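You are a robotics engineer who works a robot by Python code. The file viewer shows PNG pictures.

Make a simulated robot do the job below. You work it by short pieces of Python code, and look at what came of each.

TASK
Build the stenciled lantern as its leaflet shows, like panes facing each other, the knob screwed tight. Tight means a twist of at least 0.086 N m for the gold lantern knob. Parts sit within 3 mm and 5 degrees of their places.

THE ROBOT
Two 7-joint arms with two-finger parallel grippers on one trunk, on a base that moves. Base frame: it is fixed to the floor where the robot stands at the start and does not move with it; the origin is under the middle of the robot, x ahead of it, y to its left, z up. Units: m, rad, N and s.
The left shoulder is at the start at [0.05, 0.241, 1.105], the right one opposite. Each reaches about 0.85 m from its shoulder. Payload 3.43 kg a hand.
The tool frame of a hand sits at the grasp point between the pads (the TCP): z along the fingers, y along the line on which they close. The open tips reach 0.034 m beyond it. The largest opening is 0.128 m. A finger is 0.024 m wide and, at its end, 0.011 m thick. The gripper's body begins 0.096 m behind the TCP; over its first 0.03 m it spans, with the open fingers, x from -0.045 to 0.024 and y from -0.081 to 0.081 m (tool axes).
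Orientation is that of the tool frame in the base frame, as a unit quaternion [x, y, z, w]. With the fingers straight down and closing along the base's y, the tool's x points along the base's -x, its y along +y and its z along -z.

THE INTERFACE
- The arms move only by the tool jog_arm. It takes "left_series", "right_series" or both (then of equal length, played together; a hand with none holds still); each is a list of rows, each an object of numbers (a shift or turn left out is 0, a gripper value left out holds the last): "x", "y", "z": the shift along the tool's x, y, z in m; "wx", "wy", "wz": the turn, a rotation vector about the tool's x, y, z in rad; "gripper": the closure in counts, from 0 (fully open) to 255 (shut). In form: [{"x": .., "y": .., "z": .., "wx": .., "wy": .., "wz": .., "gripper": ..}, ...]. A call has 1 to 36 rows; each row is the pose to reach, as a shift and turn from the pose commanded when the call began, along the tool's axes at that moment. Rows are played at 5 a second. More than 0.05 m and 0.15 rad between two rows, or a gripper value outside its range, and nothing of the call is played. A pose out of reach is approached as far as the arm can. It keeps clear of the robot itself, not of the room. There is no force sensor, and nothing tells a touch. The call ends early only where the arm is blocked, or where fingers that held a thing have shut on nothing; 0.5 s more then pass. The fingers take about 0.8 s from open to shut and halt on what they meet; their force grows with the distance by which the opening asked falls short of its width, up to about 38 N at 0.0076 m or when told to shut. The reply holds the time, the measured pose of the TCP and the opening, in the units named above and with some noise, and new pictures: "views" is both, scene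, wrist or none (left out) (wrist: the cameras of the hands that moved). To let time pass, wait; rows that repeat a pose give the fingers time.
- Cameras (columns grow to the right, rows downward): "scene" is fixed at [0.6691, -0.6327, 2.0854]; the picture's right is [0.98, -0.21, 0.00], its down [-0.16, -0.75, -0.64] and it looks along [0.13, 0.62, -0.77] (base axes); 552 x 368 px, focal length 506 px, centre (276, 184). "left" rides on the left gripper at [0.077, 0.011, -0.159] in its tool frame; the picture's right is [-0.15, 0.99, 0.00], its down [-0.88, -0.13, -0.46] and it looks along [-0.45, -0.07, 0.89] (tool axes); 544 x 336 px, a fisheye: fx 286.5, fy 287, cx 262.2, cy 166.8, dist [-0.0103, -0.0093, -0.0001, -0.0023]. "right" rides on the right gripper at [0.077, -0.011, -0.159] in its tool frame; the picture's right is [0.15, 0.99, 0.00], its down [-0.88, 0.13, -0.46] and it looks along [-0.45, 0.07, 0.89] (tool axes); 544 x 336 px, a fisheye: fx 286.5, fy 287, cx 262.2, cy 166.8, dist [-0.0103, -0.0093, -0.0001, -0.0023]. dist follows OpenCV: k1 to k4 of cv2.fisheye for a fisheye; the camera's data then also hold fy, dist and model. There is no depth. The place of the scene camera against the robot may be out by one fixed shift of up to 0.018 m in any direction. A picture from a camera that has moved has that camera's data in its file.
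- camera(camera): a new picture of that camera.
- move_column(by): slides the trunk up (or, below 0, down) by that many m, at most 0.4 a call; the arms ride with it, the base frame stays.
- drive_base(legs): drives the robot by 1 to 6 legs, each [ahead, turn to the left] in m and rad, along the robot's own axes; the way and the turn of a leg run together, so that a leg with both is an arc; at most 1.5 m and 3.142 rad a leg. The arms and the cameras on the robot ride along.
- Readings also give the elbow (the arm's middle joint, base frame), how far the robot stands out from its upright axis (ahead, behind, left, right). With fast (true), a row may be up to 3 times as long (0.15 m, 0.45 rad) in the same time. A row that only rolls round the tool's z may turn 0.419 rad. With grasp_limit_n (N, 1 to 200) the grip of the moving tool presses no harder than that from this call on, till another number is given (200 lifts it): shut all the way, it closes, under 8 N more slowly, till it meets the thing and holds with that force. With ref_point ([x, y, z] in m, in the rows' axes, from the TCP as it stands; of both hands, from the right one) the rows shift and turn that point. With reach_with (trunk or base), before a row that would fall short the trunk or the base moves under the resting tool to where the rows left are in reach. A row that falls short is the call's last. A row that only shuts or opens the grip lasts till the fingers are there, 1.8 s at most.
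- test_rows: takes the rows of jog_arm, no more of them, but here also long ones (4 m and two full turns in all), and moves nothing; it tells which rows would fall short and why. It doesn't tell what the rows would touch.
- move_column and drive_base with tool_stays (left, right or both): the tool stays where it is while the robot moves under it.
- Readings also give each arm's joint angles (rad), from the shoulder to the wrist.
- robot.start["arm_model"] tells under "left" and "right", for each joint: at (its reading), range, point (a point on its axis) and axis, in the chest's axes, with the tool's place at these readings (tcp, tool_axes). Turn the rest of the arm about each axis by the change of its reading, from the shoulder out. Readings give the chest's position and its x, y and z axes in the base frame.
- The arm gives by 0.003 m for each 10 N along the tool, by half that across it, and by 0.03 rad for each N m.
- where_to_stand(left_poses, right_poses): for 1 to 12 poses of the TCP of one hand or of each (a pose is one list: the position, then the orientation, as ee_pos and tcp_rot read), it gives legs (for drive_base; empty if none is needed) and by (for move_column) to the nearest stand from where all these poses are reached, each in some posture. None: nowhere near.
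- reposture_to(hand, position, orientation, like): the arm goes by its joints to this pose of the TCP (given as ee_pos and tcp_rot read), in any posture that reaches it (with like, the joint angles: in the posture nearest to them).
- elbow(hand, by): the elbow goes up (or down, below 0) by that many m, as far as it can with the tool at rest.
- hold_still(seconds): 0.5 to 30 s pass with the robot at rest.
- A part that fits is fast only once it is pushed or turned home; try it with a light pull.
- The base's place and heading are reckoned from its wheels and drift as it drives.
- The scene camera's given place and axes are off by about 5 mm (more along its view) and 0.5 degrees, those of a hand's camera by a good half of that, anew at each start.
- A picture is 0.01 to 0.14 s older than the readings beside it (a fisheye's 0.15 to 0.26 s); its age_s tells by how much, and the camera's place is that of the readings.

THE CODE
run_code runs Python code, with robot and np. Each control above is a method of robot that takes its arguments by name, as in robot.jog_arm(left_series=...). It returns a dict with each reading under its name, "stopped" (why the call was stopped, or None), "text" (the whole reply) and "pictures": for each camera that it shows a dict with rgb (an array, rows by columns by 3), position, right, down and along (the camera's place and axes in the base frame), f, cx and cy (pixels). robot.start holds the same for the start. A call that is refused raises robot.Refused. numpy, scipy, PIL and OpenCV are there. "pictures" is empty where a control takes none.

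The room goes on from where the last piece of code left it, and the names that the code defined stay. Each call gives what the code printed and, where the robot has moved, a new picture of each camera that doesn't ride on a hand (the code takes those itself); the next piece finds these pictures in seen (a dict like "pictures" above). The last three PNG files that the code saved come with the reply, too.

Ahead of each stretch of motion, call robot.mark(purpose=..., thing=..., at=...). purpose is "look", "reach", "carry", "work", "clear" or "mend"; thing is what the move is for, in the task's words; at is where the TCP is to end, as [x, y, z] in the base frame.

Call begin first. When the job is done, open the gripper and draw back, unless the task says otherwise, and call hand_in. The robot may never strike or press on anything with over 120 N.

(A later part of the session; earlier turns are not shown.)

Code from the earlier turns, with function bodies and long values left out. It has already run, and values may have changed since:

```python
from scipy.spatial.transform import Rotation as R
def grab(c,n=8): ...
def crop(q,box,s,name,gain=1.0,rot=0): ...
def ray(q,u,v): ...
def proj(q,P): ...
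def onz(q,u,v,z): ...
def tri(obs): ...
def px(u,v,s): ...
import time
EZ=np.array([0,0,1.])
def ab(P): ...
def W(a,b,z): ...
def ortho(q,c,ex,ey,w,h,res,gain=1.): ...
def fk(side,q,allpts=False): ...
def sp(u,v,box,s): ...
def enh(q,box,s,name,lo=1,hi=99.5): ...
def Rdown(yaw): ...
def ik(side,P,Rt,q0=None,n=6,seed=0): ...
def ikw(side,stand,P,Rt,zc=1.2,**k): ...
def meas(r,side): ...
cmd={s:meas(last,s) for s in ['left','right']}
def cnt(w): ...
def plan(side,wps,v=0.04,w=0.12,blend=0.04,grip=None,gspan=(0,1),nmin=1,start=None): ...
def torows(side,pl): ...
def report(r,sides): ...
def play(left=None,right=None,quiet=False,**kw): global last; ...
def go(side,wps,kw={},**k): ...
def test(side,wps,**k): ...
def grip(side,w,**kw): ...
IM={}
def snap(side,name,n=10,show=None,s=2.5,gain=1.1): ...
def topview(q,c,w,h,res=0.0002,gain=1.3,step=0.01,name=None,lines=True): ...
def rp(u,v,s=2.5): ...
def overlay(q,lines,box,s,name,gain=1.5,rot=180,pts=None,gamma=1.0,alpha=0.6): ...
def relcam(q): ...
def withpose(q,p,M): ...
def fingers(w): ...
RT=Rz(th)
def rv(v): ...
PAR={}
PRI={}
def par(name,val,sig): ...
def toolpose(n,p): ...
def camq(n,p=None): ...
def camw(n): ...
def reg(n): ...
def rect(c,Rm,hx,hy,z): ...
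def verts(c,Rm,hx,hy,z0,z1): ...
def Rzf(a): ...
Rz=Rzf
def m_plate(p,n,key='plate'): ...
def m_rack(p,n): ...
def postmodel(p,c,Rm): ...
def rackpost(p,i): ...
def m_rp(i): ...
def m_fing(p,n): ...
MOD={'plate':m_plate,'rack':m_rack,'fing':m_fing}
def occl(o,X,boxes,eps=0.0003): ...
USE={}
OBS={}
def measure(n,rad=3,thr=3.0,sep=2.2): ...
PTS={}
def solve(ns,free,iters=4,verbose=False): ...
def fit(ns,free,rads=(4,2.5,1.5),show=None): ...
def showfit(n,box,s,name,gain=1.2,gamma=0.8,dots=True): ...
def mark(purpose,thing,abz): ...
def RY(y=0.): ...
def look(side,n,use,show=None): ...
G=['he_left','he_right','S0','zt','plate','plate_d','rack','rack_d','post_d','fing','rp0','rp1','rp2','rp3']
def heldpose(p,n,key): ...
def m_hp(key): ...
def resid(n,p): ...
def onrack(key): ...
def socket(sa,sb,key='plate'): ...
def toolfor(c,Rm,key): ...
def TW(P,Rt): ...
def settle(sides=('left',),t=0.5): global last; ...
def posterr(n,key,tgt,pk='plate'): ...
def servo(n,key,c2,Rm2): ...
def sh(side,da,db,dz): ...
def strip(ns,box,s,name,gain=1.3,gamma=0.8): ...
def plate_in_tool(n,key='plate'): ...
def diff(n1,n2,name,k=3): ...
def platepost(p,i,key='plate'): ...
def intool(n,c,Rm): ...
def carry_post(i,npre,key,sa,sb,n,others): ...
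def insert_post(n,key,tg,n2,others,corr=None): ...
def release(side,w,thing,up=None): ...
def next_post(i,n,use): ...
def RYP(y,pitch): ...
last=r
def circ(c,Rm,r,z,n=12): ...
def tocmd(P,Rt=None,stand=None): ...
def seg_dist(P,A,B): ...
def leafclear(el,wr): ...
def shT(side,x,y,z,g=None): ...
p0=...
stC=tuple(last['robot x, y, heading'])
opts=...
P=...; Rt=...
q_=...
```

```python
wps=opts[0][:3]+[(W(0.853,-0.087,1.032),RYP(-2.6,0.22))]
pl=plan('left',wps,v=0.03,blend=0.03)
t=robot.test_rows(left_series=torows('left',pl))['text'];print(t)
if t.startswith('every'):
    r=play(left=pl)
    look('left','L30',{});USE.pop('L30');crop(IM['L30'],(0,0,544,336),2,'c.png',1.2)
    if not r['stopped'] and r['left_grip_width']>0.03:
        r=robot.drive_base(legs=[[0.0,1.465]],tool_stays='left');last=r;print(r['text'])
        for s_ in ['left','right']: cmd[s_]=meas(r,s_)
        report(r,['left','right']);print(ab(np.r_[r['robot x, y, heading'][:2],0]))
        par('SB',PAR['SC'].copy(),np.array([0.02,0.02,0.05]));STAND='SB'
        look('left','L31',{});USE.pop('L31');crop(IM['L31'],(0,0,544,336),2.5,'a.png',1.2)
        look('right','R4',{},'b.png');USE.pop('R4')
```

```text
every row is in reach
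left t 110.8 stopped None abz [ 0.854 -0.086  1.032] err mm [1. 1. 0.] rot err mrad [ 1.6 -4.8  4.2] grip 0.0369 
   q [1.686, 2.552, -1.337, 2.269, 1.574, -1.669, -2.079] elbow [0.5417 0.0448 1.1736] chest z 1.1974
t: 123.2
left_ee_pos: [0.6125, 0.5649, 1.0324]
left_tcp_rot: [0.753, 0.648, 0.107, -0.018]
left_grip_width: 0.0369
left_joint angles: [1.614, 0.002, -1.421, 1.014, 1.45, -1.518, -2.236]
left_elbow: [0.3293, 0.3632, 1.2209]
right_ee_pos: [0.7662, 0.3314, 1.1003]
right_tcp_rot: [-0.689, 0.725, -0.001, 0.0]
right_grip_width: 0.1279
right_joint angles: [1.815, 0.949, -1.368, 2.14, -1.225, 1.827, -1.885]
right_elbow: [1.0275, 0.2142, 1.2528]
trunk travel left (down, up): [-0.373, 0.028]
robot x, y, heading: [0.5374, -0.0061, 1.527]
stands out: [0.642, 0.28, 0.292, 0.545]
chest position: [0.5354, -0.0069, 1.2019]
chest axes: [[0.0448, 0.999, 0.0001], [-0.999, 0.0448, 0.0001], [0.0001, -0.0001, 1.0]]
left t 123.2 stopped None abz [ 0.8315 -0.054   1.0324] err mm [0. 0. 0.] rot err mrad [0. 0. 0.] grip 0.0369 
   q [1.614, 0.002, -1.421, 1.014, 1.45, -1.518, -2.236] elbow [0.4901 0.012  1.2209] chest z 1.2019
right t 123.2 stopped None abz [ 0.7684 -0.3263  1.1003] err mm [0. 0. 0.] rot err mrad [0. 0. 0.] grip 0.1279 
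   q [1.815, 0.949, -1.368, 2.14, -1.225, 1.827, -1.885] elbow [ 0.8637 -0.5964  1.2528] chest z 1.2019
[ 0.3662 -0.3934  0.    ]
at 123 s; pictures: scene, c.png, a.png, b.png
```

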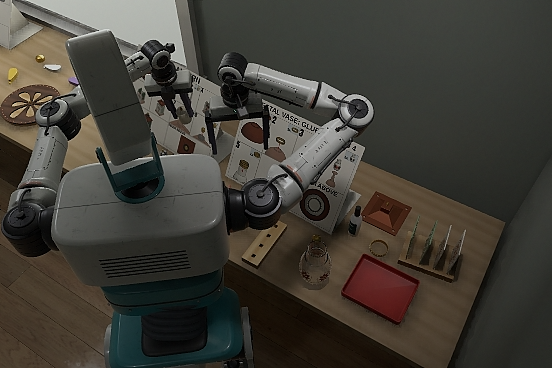

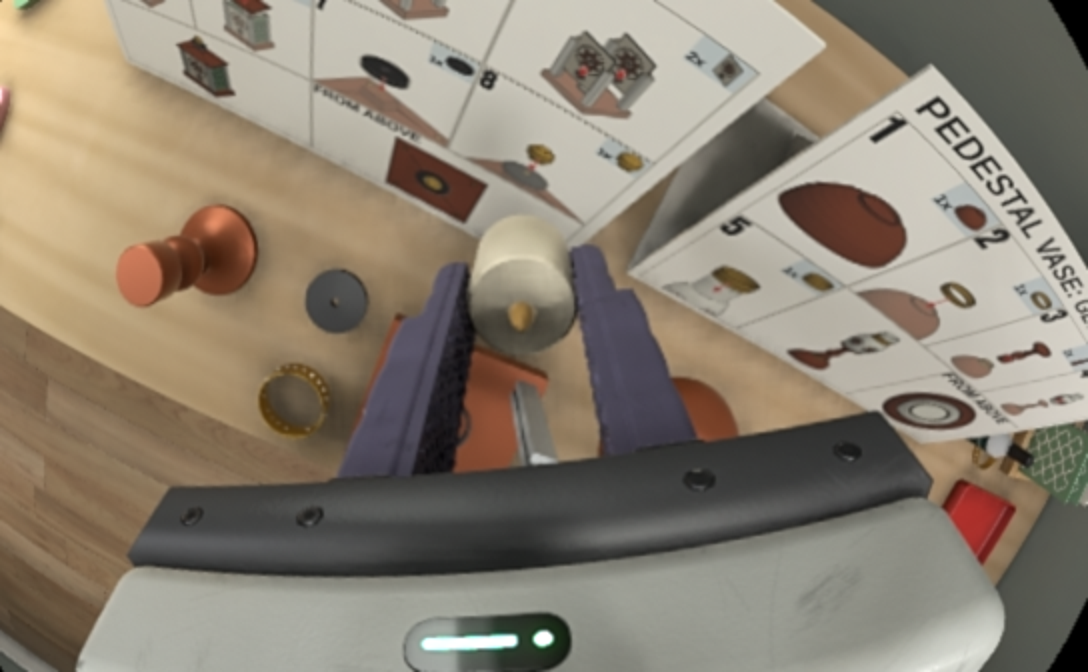

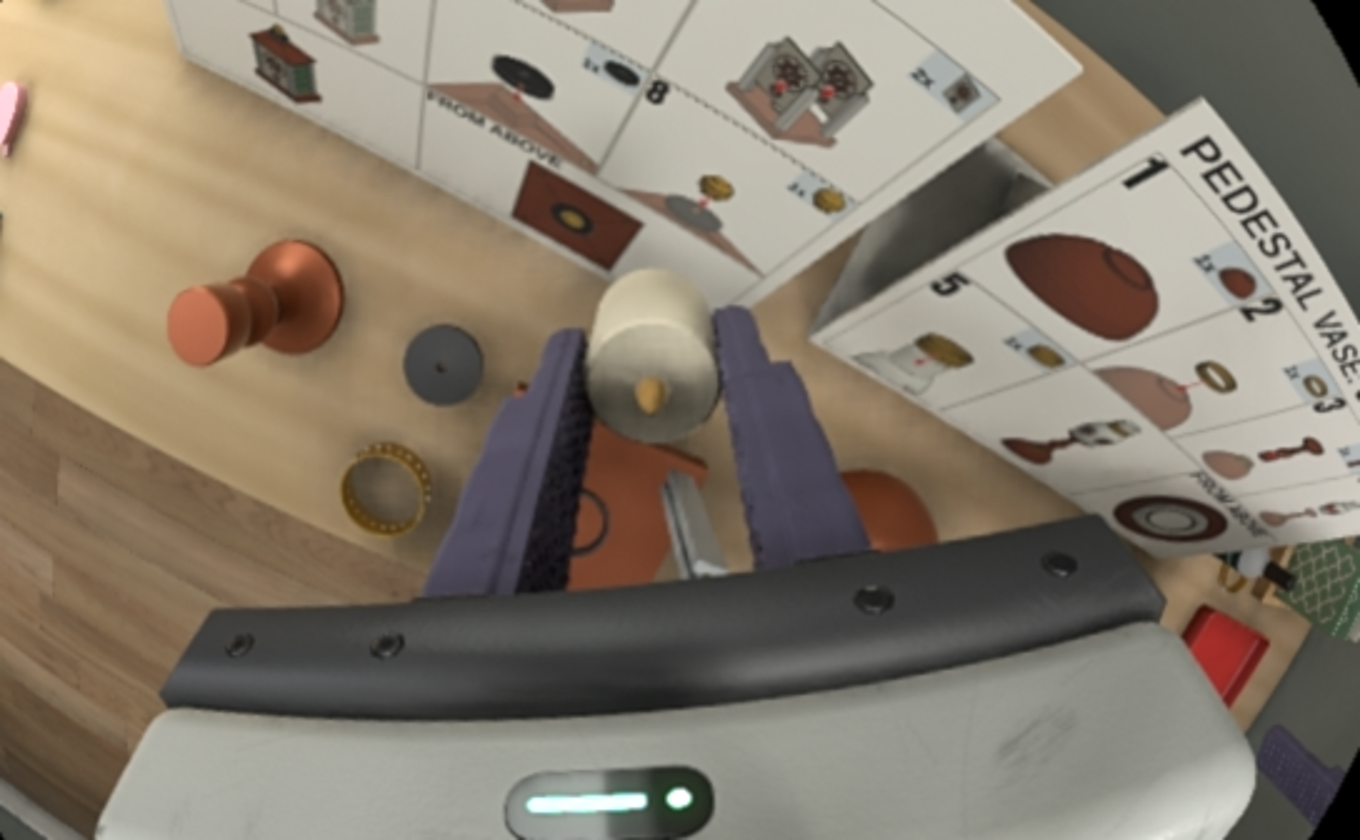

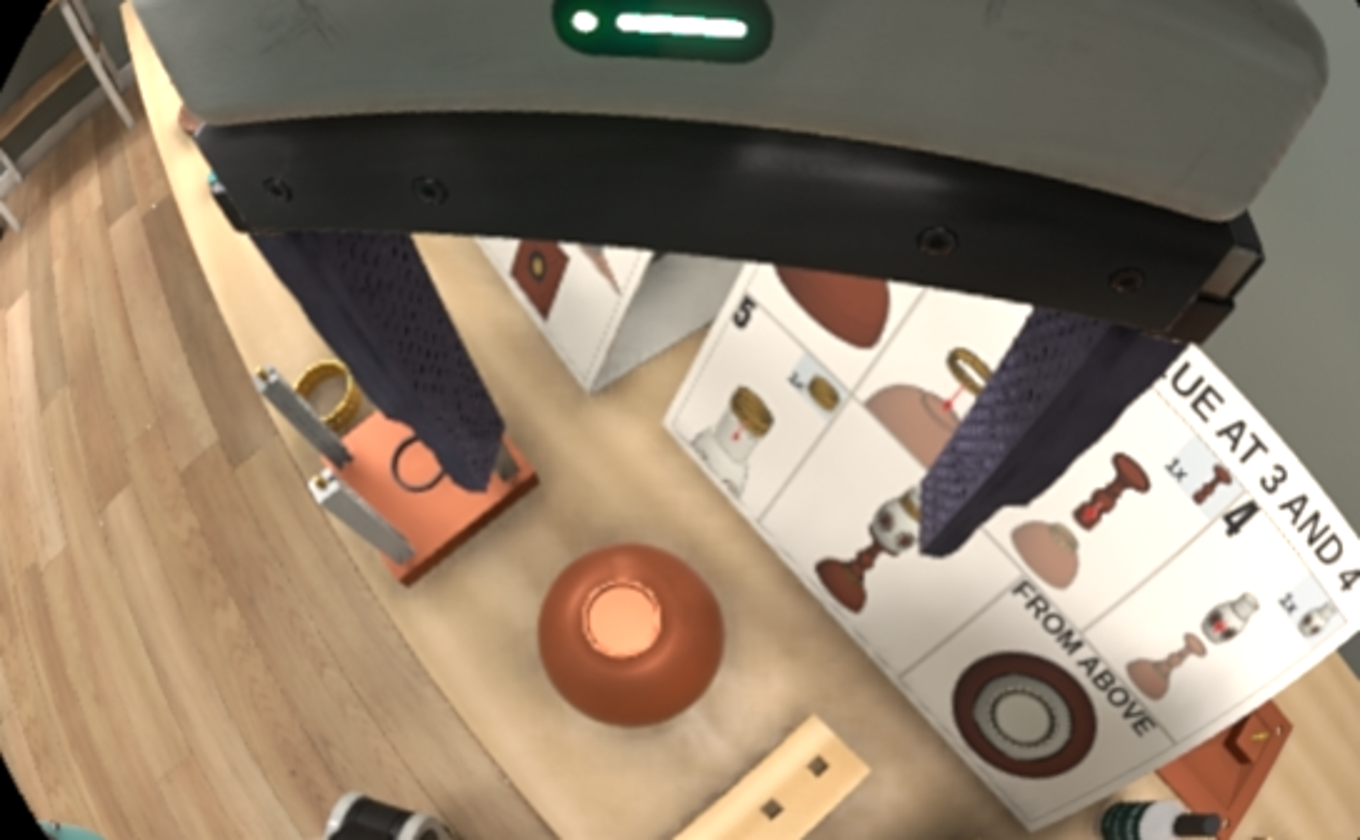

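```python
def fixed(P): return lambda p,n:np.array(P)
PRI['SB']=(PAR['SB'].copy(),np.array([.1,.1,.2]))
PTS['R4']=[(fixed([0.8383,-0.1307,0.7634]),rp(590,392),1.),(fixed([0.8636,-0.1913,0.7624]),rp(665,424),1.),(fixed([0.8312,-0.6097,0.765]),rp(1030,830),1.),(fixed([0.6304,-0.1617,0.761]),rp(408,587),1.)]
PTS['L31']=[(fixed([0.8636,-0.1913,0.7624]),px(810,338,2.5),1.)]
OBS['R4']={};OBS['L31']={}
solve(['R4','L31'],['SB'],iters=30);print(PAR['SB'],resid('R4',PAR),resid('L31',PAR))
PTS.clear()
par('ring',[0.0195,0.0225,0.005],0.002)
def m_ring(p,n):
    c=p['plate'][:3];a=p['ring'];I=np.eye(3)
    return np.concatenate([circ(c,I,a[0],a[2]),circ(c,I,a[1],a[2])]),[]
MOD['ring']=m_ring
par('washer',[0.757,0.022,0.766,0.025],np.array([.01,.01,.003,.002]))
MOD['washer']=lambda p,n:(circ(p['washer'][:3],np.eye(3),p['washer'][3],0,16),[])
for n in ['L6','L16','L20','L23']: USE[n]['washer']=None
for n in ['L16','L20']: USE[n]['ring']=None
print(tri([(camq('L16'),*rp(555,585)),(camq('L20'),*rp(353,597)),(camq('L23'),*rp(361,408))]),'hole',tri([(camq('L16'),*rp(552.5,582.5)),(camq('L20'),*rp(348.5,594)),(camq('L23'),*rp(356.5,407)),(camq('L3'),*rp(129,532))]))
PP=['pp0','pp1','pp2','pp3']
USE['R4']={'fing':None,'plate':None,'rack':None,**{k:None for k in PP}}
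USE['L31']={'fing':[],'plate':None,'washer':None,**{k:None for k in PP}}
t0=time.time()
fit(list(USE),G+PP+['hp0','hp1','hp2','hp3','SB','SC','candle','ring','washer'],rads=(5,2.5,1.5));print(time.time()-t0)
showfit('R4',(310,85,460,200),8,'a.png');showfit('L16',(150,20,360,140),6,'b.png')
crop(IM['L31'],(160,0,420,110),6,'c.png',1.2)
```

```text
[ 0.0064 -0.0113 -0.0414] [-0.0905 -0.2784  0.4908  0.3267 -0.1545 -1.3577 -0.6076 -0.277 ] [-2.3953 -0.6688]
(array([0.7559, 0.0163, 0.7652]), [0.0005947071408859157, 0.0005575690076194414, 0.000722952328161434]) hole (array([0.7567, 0.0178, 0.7668]), [0.0001145184911491993, 0.0001979626523914969, 0.00022611700684614842, 0.0003831779631641138])
he_left [ 2.86  1.49 -6.22  1.61 -0.52 -0.96] +- [0.09 0.08 0.44 0.34 0.52 0.44]
he_right [-1.3   0.58 -2.15  0.08  0.6  -1.13] +- [0.1  0.12 0.45 0.43 0.62 0.56]
S0 [ 2.33 -6.05 -3.26] +- [0.4  0.4  1.51]
zt [762.37] +- [0.47]
plate [698.22 -96.74 784.11 -21.82] +- [0.19 0.18 0.46 0.69]
plate_d [66.09 49.98  4.86] +- [0.05 0.05 0.05]
rack [ 701.44 -451.83  781.73  -15.94] +- [0.21 0.18 0.46 0.81]
rack_d [85.14 28.12 41.37] +- [0.1  0.04 0.2 ]
post_d [  7.97 128.38] +- [0.02 0.27]
fing [11.72 32.45  1.08] +- [0.02 0.44 0.05]
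rp0 [-0.08  0.01 -1.5   1.16 -7.97] +- [0.31 0.16 1.74 2.25 9.11]
rp1 [-0.12  0.11 -0.67  1.02 -1.7 ] +- [0.16 0.13 1.39 1.36 5.78]
rp2 [-0.    0.27 -0.26  0.15 12.19] +- [0.18 0.22 2.04 1.92 8.1 ]
rp3 [-0.12  0.21 -0.83  3.68 16.37] +- [0.3  0.15 1.46 1.84 7.  ]
pp0 [  0.03   0.03   0.21  -0.22   0.24 -20.15] +- [ 0.22  0.27  0.73  4.56  2.94 13.78]
pp1 [ -0.01  -0.1    0.14   3.11  -1.73 -11.56] +- [ 0.21  0.2   0.71  5.21  6.41 13.89]
pp2 [ 0.23 -0.06  0.83  4.58 -2.73 -5.86] +- [0.17 0.15 0.42 2.01 1.9  7.57]
pp3 [-0.07 -0.01  0.13  0.97  0.08 -9.07] +- [0.11 0.13 0.32 1.35 1.12 4.54]
hp0 [ 2.14 -0.09 99.38  0.05  8.69 -0.89] +- [0.23 0.16 0.29 1.86 1.95 4.65]
hp1 [ -2.83   0.14 100.55  -1.99   2.69  -1.33] +- [0.35 0.17 0.37 1.66 2.7  4.62]
hp2 [  0.73  -0.23 100.47  -1.     4.11   0.45] +- [0.51 0.21 0.37 2.02 3.79 4.58]
hp3 [ -0.89  -0.07 100.31   0.98   2.97   0.03] +- [0.39 0.17 0.37 1.58 2.98 4.62]
SB [  7.72 -10.34 -42.94] +- [0.45 0.42 1.23]
SC [-3.92  4.46  1.2 ] +- [0.75 0.67 1.78]
candle [1110.74 -210.89  807.54   17.87] +- [0.58 0.61 1.05 0.1 ]
ring [19.37 23.6   2.62] +- [0.05 0.06 0.3 ]
washer [756.95  17.92 767.57  25.97] +- [0.28 0.26 0.57 0.06]
L0 220 med px 0.068 [-0.3  0.2 -0.2  0.4  0.5 -0.2]
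L1 173 med px 0.083 [ 0.1 -0.2  0.2 -0.6 -0.5 -0. ]
R0 191 med px 0.117 [ 0.   0.1  0.2  0.4 -0.8  0.2]
R1 187 med px 0.122 [ 0.1 -0.1  0.2 -0.  -1.  -0.3]
R2 217 med px 0.122 [ 0.2 -0.   0.  -0.4 -0.6 -0.5]
L2 229 med px 0.082 [ 0.2  0.   0.1 -0.4 -0.1  0.6]
L3 368 med px 0.11 [-1.2  1.3 -1.5 -3.3  5.4  0.6]
L4 299 med px 0.103 [0.6 0.4 2.5 2.  1.1 0.1]
L5 155 med px 0.077 [ 0.6  0.2  0.1 -0.  -0.4  0.1]
L6 324 med px 0.105 [ 0.4  0.3  0.1  0.4 -0.2  0.1]
L15 327 med px 0.121 [ 0.  -0.1  0.1 -0.6  0.5  0.5]
L16 264 med px 0.134 [ 0.5 -0.7 -0.2  0.2 -1.1  0.2]
L19 278 med px 0.112 [-0.1  0.2 -0.1  0.1  0.2 -0.2]
L20 357 med px 0.135 [-0.4 -0.4 -0.1 -0.7  0.8  0.8]
L22 229 med px 0.111 [-1.  -0.   0.2  1.  -0.2  0.1]
L23 293 med px 0.116 [-0.3  0.3 -0.7 -0.1  0.5 -0.4]
R3 158 med px 0.098 [-0.   0.1 -0.   0.1 -0.   0.6]
L27 112 med px 0.169 [ 0.1 -0.2 -0.1 -0.2 -0.1 -0. ]
L26 12 med px 0.36 [-0.3 -0.5 -0.  -1.   0.8 -0.4]
L25 12 med px 0.209 [-0.   0.1 -0.1  0.3  0.1  0.1]
L28 143 med px 0.184 [ 0.3  0.6  0.2 -0.   0.1  0. ]
R4 272 med px 0.117 [ 0.2 -0.6 -0.1 -1.8 -0.3 -0.5]
L31 77 med px 0.138 [-0.2  0.6  0.   1.1  0.3 -0. ]
21.577083349227905
at 123 s; pictures: a.png, b.png, c.png
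```

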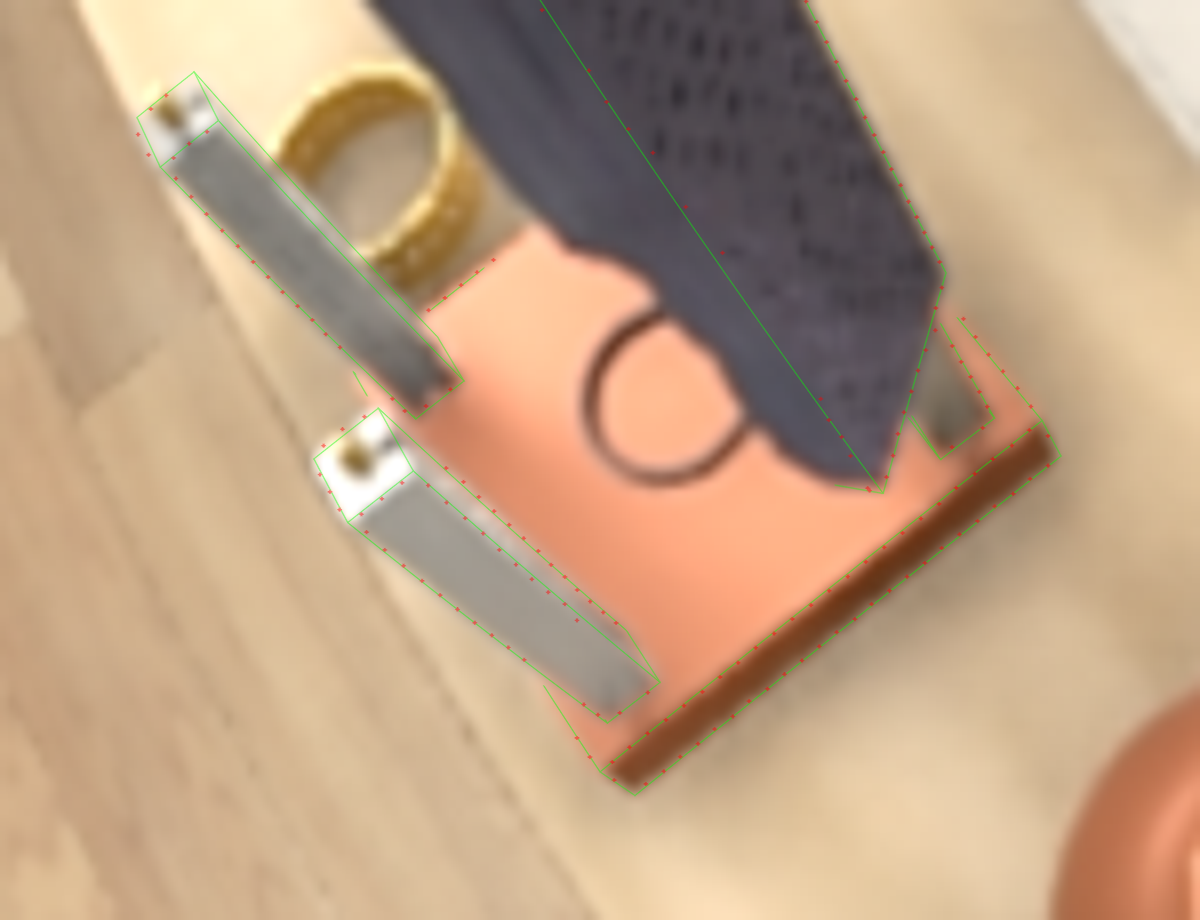

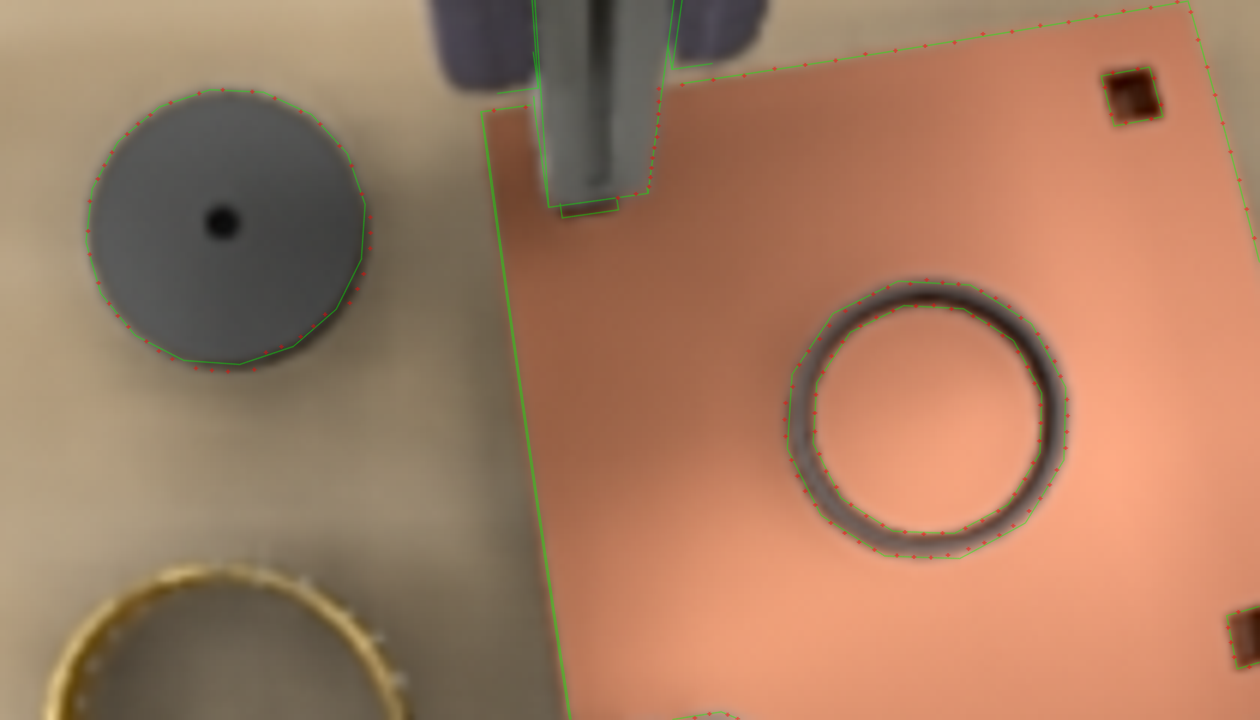

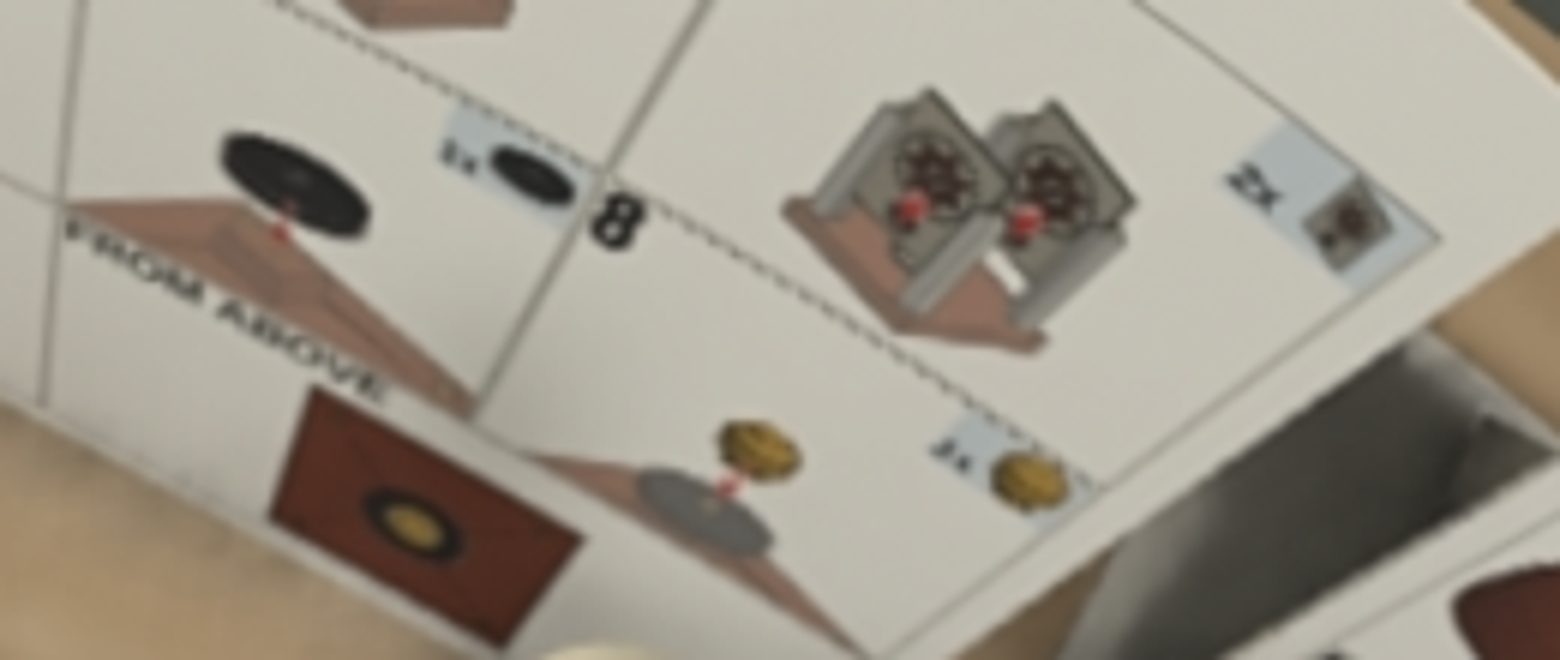

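```python
P,Rt=toolpose('L29',PAR);x=Rt.T@(PAR['candle'][:3]-P);print(x)
HC=PAR['candle'][2]-PAR['zt'][0]
par('hc',[x[0],0,x[2]+HC,0,0,0],np.array([.002,.0005,.0008,.004,.02,.001]));par('hc_r',[0.018,0.018],0.001)
def m_hc(p,n):
    c,Rm=heldpose(p,n,'hc');r=p['hc_r']
    return np.concatenate([circ(c,Rm,r[0],0,16),circ(c,Rm,r[1],HC,16)]),[(c+Rm[:,2]*HC/2,Rm@Rz(a),np.array([0.017,0.0055,HC/2])) for a in np.arange(8)*np.pi/8]
MOD['hc']=m_hc
for n in ['L29','L30']: USE[n]={'fing':[],'hc':None}
USE['L31']['hc']=None
fit(['L30','L31'],['hc','hc_r']);USE.pop('L29')
def servo(n,key,c2,Rm2):
    c,Rm=heldpose(PAR,n,key);Pc,Rc=IM[n]['cmd'];P,Rt=toolpose(n,PAR);dR=Rm2@Rm.T
    P2=c2+dR@(P-c);A=RT@Rz(-PAR[STAND][2])
    return Pc+A@(P2-P),A@dR@A.T@Rc
def sh(side,da,db,dz,g=None): return (cmd[side][0]+RT@Rz(-PAR[STAND][2])@np.array([da,db,dz])*1e-3,cmd[side][1],g)
def mark(purpose,thing,abz): robot.mark(purpose=purpose,thing=thing,at=[float(x) for x in tocmd(abz)])
def cur(side):
    s=PAR[STAND];c=np.array([0.7,-0.1,0]);return Rz(s[2])@(RT.T@cmd[side][0]-c)+c+[s[0],s[1],0],Rz(s[2])@RT.T@cmd[side][1]
pc=PAR['plate'][:3]
P,Rt=toolfor(pc+[0,0,0.012],Rz(-2.9),'hc');print(P)
mark('carry','candle',P-[0,0,0.012])
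pl=plan('left',[tocmd(np.r_[P[:2],1.02],Rt),tocmd(P+[0,0,0.015],Rt)],v=0.03,blend=0.025)
pl+=plan('left',[tocmd(P,Rt)],start=pl[-1][:2],v=0.008)
t=robot.test_rows(left_series=torows('left',pl))['text'];print(t)
if t.startswith('every'):
    play(left=pl,quiet=True);settle()
    look('left','L32',{'fing':[],'hc':None,'plate':None,'ring':None,'washer':None,**{k:None for k in PP}},'a.png')
    fit(['L30','L31','L32'],['hc','hc_r']);print((heldpose(PAR,'L32','hc')[0]-pc)*1e3)
    showfit('L32',(150,20,380,220),6,'b.png')
    look('right','R5',{},'c.png');USE.pop('R5')
```

```text
[-0.001   0.0001  0.0117]
hc [ 0.65  0.07 56.78  1.41 36.61  0.  ] +- [0.38 0.12 0.77 2.65 6.15 1.  ]
hc_r [19.1  18.13] +- [0.22 0.1 ]
L30 59 med px 0.151 [ 0.  0. -0. -0. -0. -0.]
L31 117 med px 0.138 [-0.2  0.6  0.   1.1  0.4 -0.1]
[ 0.6996 -0.0963  0.8529]
every row is in reach
left t 126.8 stopped None abz [ 0.6906 -0.0863  0.8531] err mm [-0.7  0.   0.2] rot err mrad [ 0.6  1.3 -0.5] grip 0.0369 
   q [1.323, 0.23, -1.604, 1.48, 1.365, -1.485, -2.313] elbow [0.4338 0.0562 1.1283] chest z 1.2024
hc [ 0.64  0.15 56.73  0.83 37.43 -0.01] +- [0.36 0.11 0.77 2.41 5.62 1.  ]
hc_r [19.18 18.16] +- [0.2 0.1]
L30 59 med px 0.156 [ 0. -0. -0.  0. -0. -0.]
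L31 117 med px 0.138 [-0.2  0.6  0.   1.1  0.4 -0.1]
L32 444 med px 0.196 [-0.  -2.   0.2  2.  -2.2 -1. ]
[-0.4208 -1.8853 12.4255]
at 127 s; pictures: scene, a.png, b.png, c.png
```

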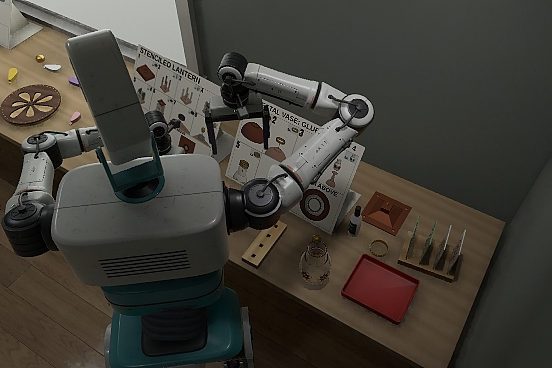

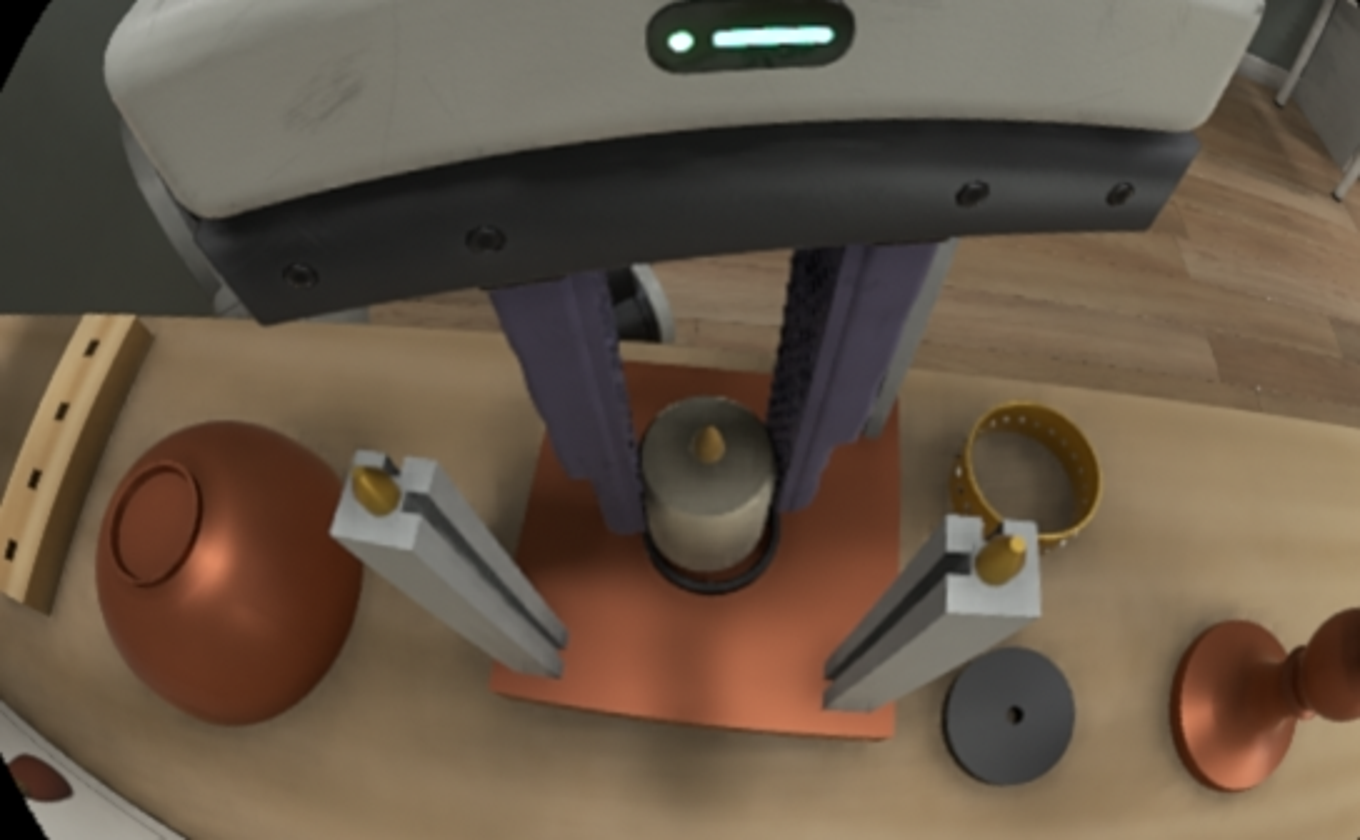

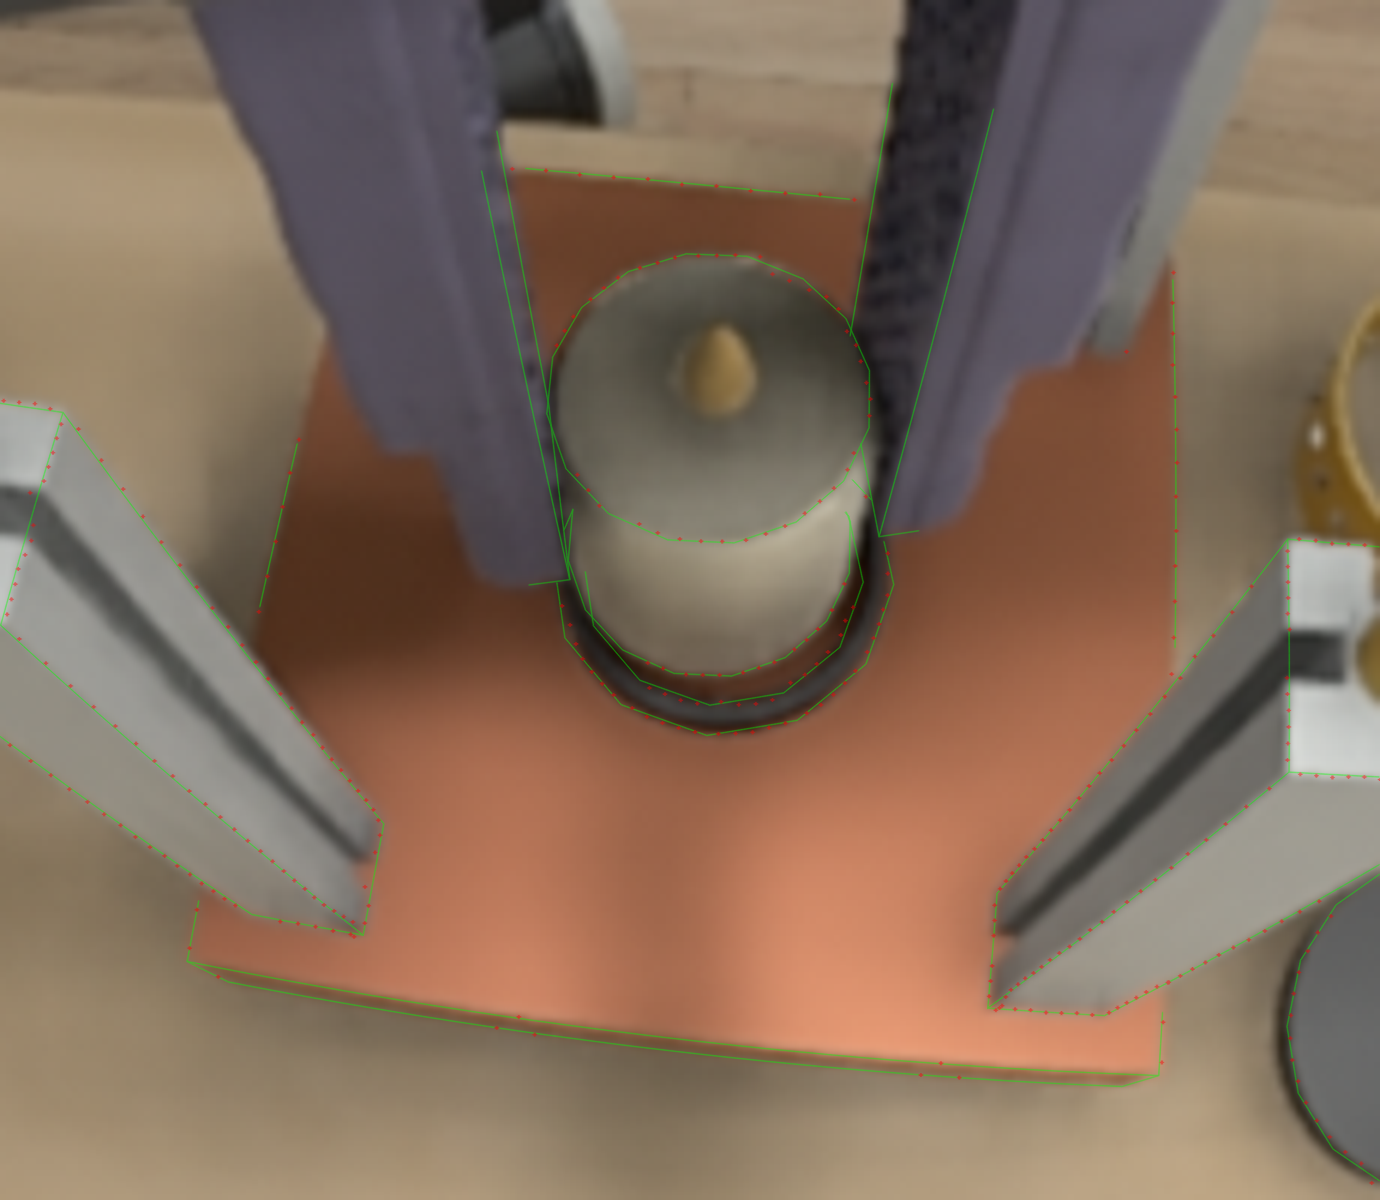

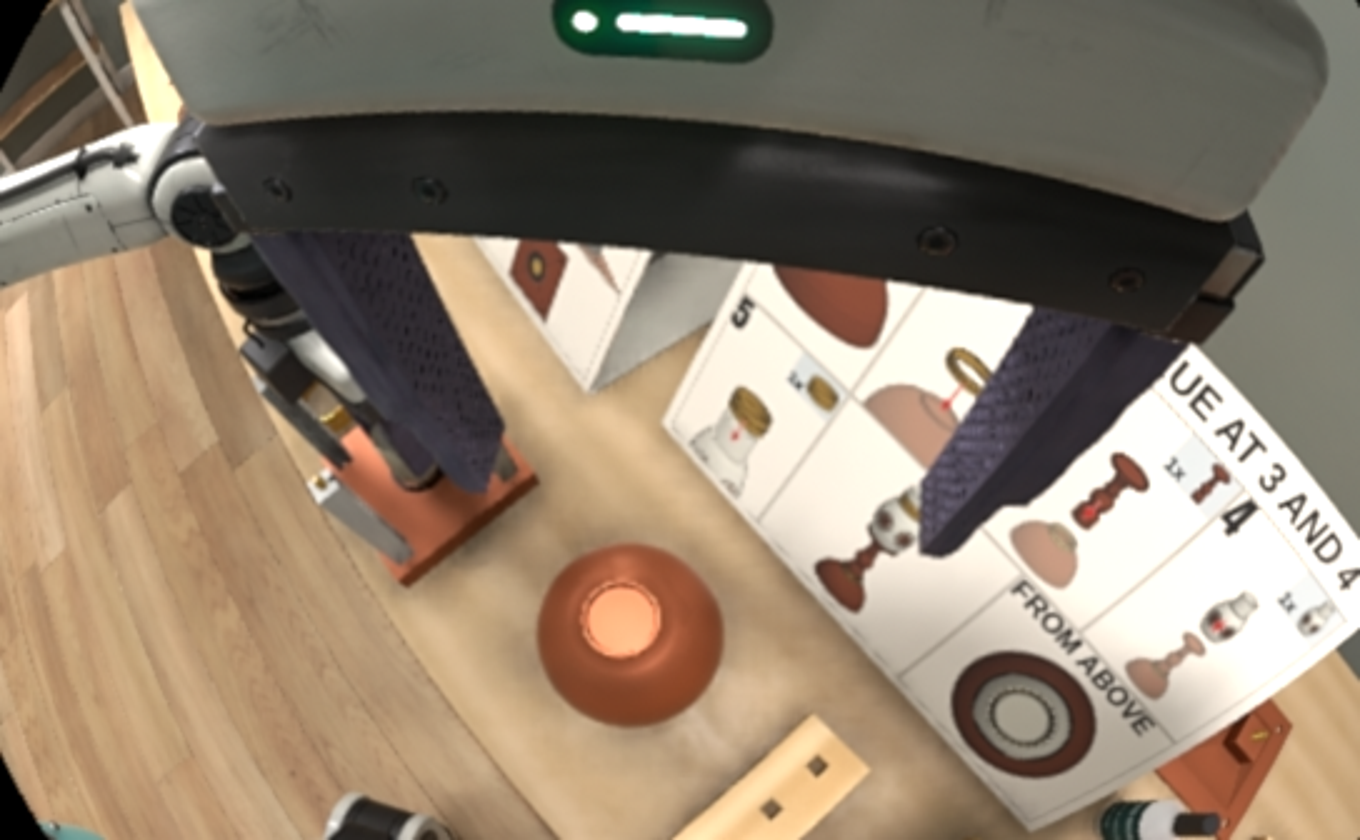

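```python
strip(['L28','L29','L31','L32'],(222,95,302,190),5,'a.png')
USE['L29']={'fing':[],'hc':None}
old=PAR['hc'].copy(),PAR['hc_r'].copy()
fit(['L29'],['hc','hc_r']);print(R.from_matrix(heldpose(PAR,'L29','hc')[1]).as_matrix()[:,2])
USE.pop('L29')
PAR['hc'][:],PAR['hc_r'][:]=old
fit(['R4','L31','L32'],['SB']+PP)
print((heldpose(PAR,'L32','hc')[0]-pc)*1e3)
q=camw('L32')
c,Rm=platepost(PAR,2);top=c+Rm[:,2]*PAR['post_d'][1]
topview(q,top,0.03,0.03,res=0.00004,step=0.002,name='b.png',gain=1.0);print(top)
```

```text
hc [ 0.24 -0.02 56.77  1.03 26.15 -0.  ] +- [0.45 0.11 0.78 2.6  8.47 1.  ]
hc_r [19.26 18.  ] +- [0.22 0.12]
L29 62 med px 0.218 [ 0.  0.  0. -0. -0.  0.]
[-0.0267 -0.0136  0.9996]
SB [  7.72 -11.12 -44.2 ] +- [0.28 0.28 0.78]
pp0 [  0.04   0.04   0.2    0.32   0.02 -20.77] +- [ 0.22  0.27  0.73  4.42  2.96 13.84]
pp1 [ 0.15  0.08  1.57 -3.77  1.69 -4.66] +- [0.11 0.12 0.28 1.45 1.26 3.69]
pp2 [  0.25  -0.1    1.11   3.73   1.59 -12.32] +- [0.1  0.11 0.26 1.25 1.18 3.02]
pp3 [-0.08  0.05  0.28  4.33 -0.73  1.51] +- [ 0.26  0.26  0.69  5.49  3.97 18.84]
R4 268 med px 0.119 [ 0.3 -0.1 -0.2 -0.9 -0.7  0.4]
L31 116 med px 0.134 [-0.4  1.2 -0.   1.7  0.3 -0.4]
L32 445 med px 0.115 [ 0.1 -1.   0.2  0.2 -0.3 -1.5]
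[-0.377  -1.7733 12.5033]
[ 0.7497 -0.0485  0.9136]
at 127 s; pictures: a.png, b.png
```

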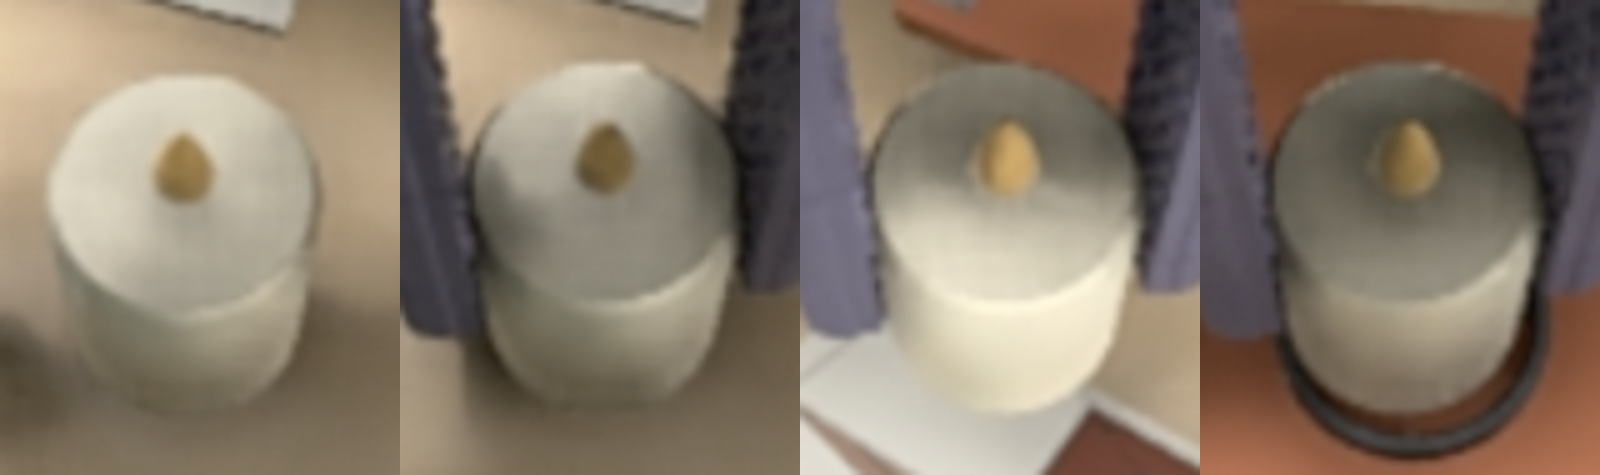

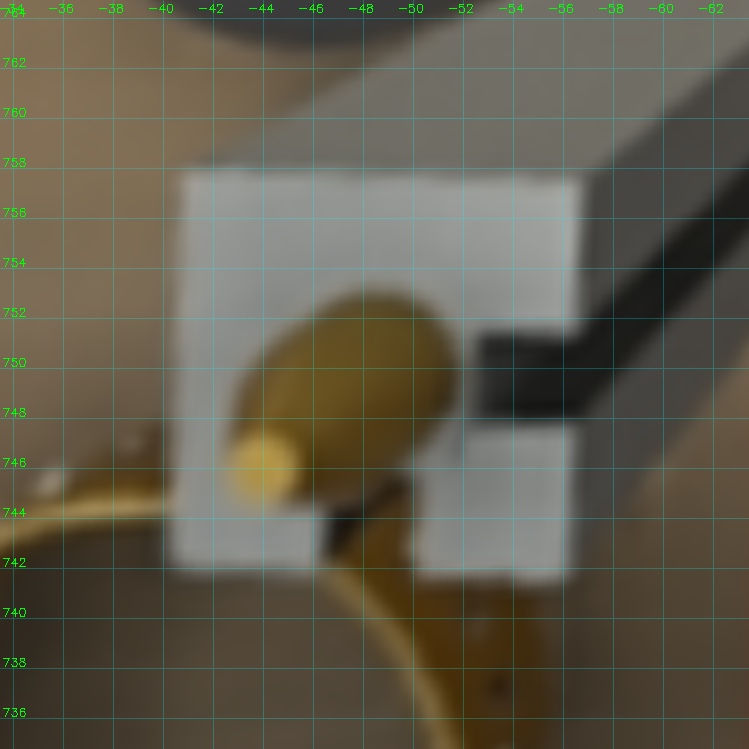

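```python
PAR['hc'][0]=0.0011;PAR['hc'][4]=0.008
for n in ['L30','L31','L32']: USE[n]['hc']=[]
USE.pop('L30')
pl=plan('left',[servo('L32','hc',pc+[0,0,0.007],Rz(-2.9))],nmin=3)
pl+=plan('left',[servo('L32','hc',pc+[0,0,-0.002],Rz(-2.9))],nmin=4,start=pl[-1][:2])
play(left=pl,quiet=True);settle()
look('left','L33',{'fing':[],'hc':[],'plate':None,'ring':[],'washer':None,**{k:None for k in PP}})
fit(['L33'],[]);print((heldpose(PAR,'L33','hc')[0]-pc)*1e3)
strip(['L32','L33'],(222,95,302,190),8,'a.png')
```

```text
left t 129.1 stopped None abz [ 0.6878 -0.0852  0.843 ] err mm [-1.7 -0.2  4.6] rot err mrad [ 1.1 -1.6 -2.6] grip 0.0369 
   q [1.304, 0.25, -1.616, 1.508, 1.323, -1.45, -2.292] elbow [0.4258 0.0563 1.1213] chest z 1.2013
L33 341 med px 0.094 [ 1.1 -0.9  0.6  0.1 -0.   1. ]
[ 0.3407 -0.2166  2.8625]
at 129 s; pictures: scene, a.png
```

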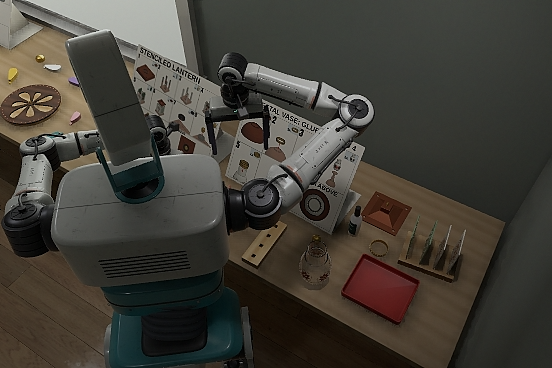

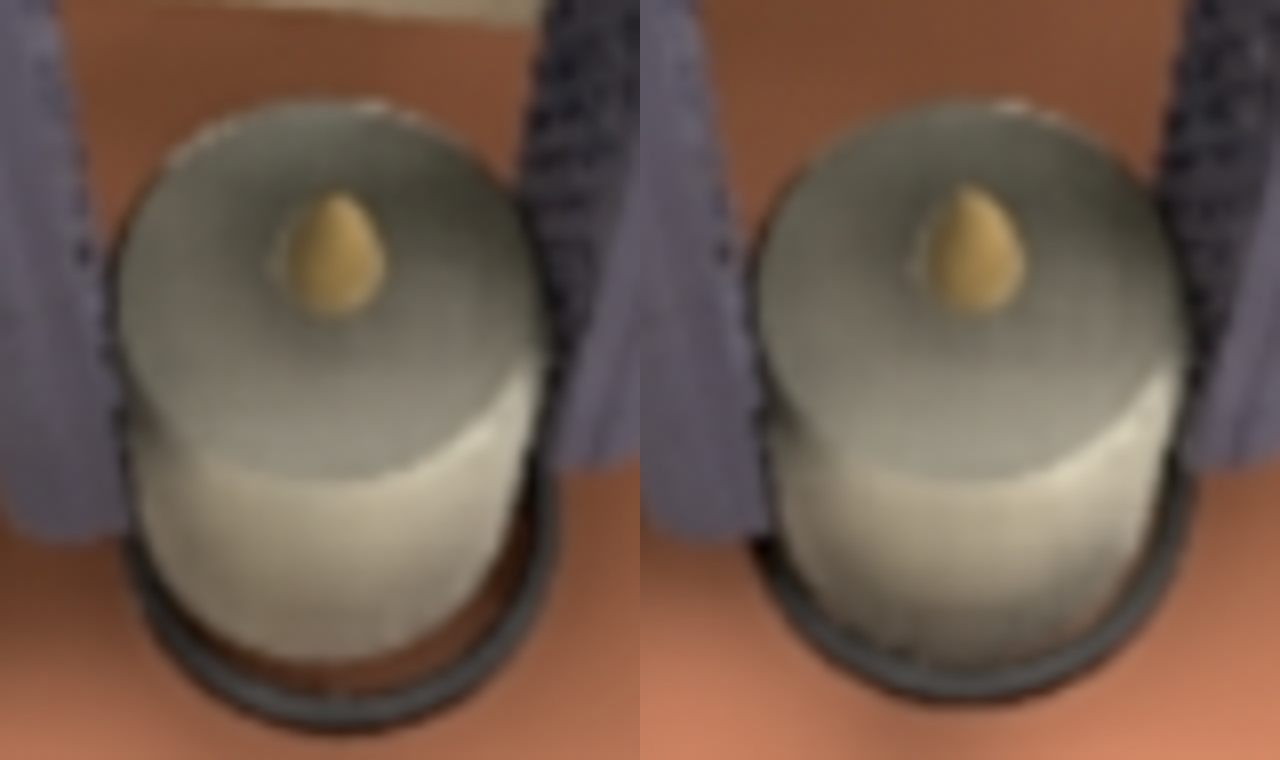

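```python
def release(side,w,thing,up=None,**kw):
    e=(meas(last,side)[0]-cmd[side][0])[2]
    P=cmd[side][0]+EZ*max(0,e-0.0015) if up is None else cmd[side][0]+EZ*up
    mark('clear',thing,cur(side)[0]+[0,0,0.1])
    w0=last[side+'_grip_width']
    play(**{side:[(P,cmd[side][1],cnt((w0+w)/2)),(P,cmd[side][1],cnt(w)),(P,cmd[side][1],cnt(w))]},quiet=True,**kw)
release('left',0.052,'candle')
settle()
look('left','L34',{'fing':[],'hc':[],'plate':None,'ring':[],'washer':None,**{k:None for k in PP}})
par('candle2',[pc[0],pc[1],pc[2]+HC,0.018],np.array([.003,.003,.005,.0001]))
MOD['candle2']=lambda p,n:(circ(p['candle2'][:3],np.eye(3),p['candle2'][3],0,16),[(p['candle2'][:3]-[0,0,HC/2],Rz(a),np.array([0.017,0.0055,HC/2])) for a in np.arange(8)*np.pi/8])
USE['L34'].pop('hc');USE['L34']['candle2']=None
fit(['L34'],['candle2']);print((PAR['candle2'][:3]-pc)*1e3,HC)
strip(['L28','L33','L34'],(217,90,307,190),6,'a.png')
```

```text
left t 130.5 stopped None abz [ 0.6887 -0.0854  0.8416] err mm [-0.8 -0.4  0.1] rot err mrad [ 1.1 -1.6 -2.6] grip 0.0517 
   q [1.302, 0.251, -1.618, 1.51, 1.319, -1.447, -2.29] elbow [0.4258 0.0563 1.1213] chest z 1.2033
candle2 [695.68 -97.44 830.2   17.99] +- [0.51 0.09 1.07 0.1 ]
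L34 405 med px 0.092 [ 0.3 -0.6  0.6  0.5 -0.4  0.6]
[-2.5365 -0.6954 46.0931] 0.04516620108716962
at 131 s; pictures: scene, a.png
```

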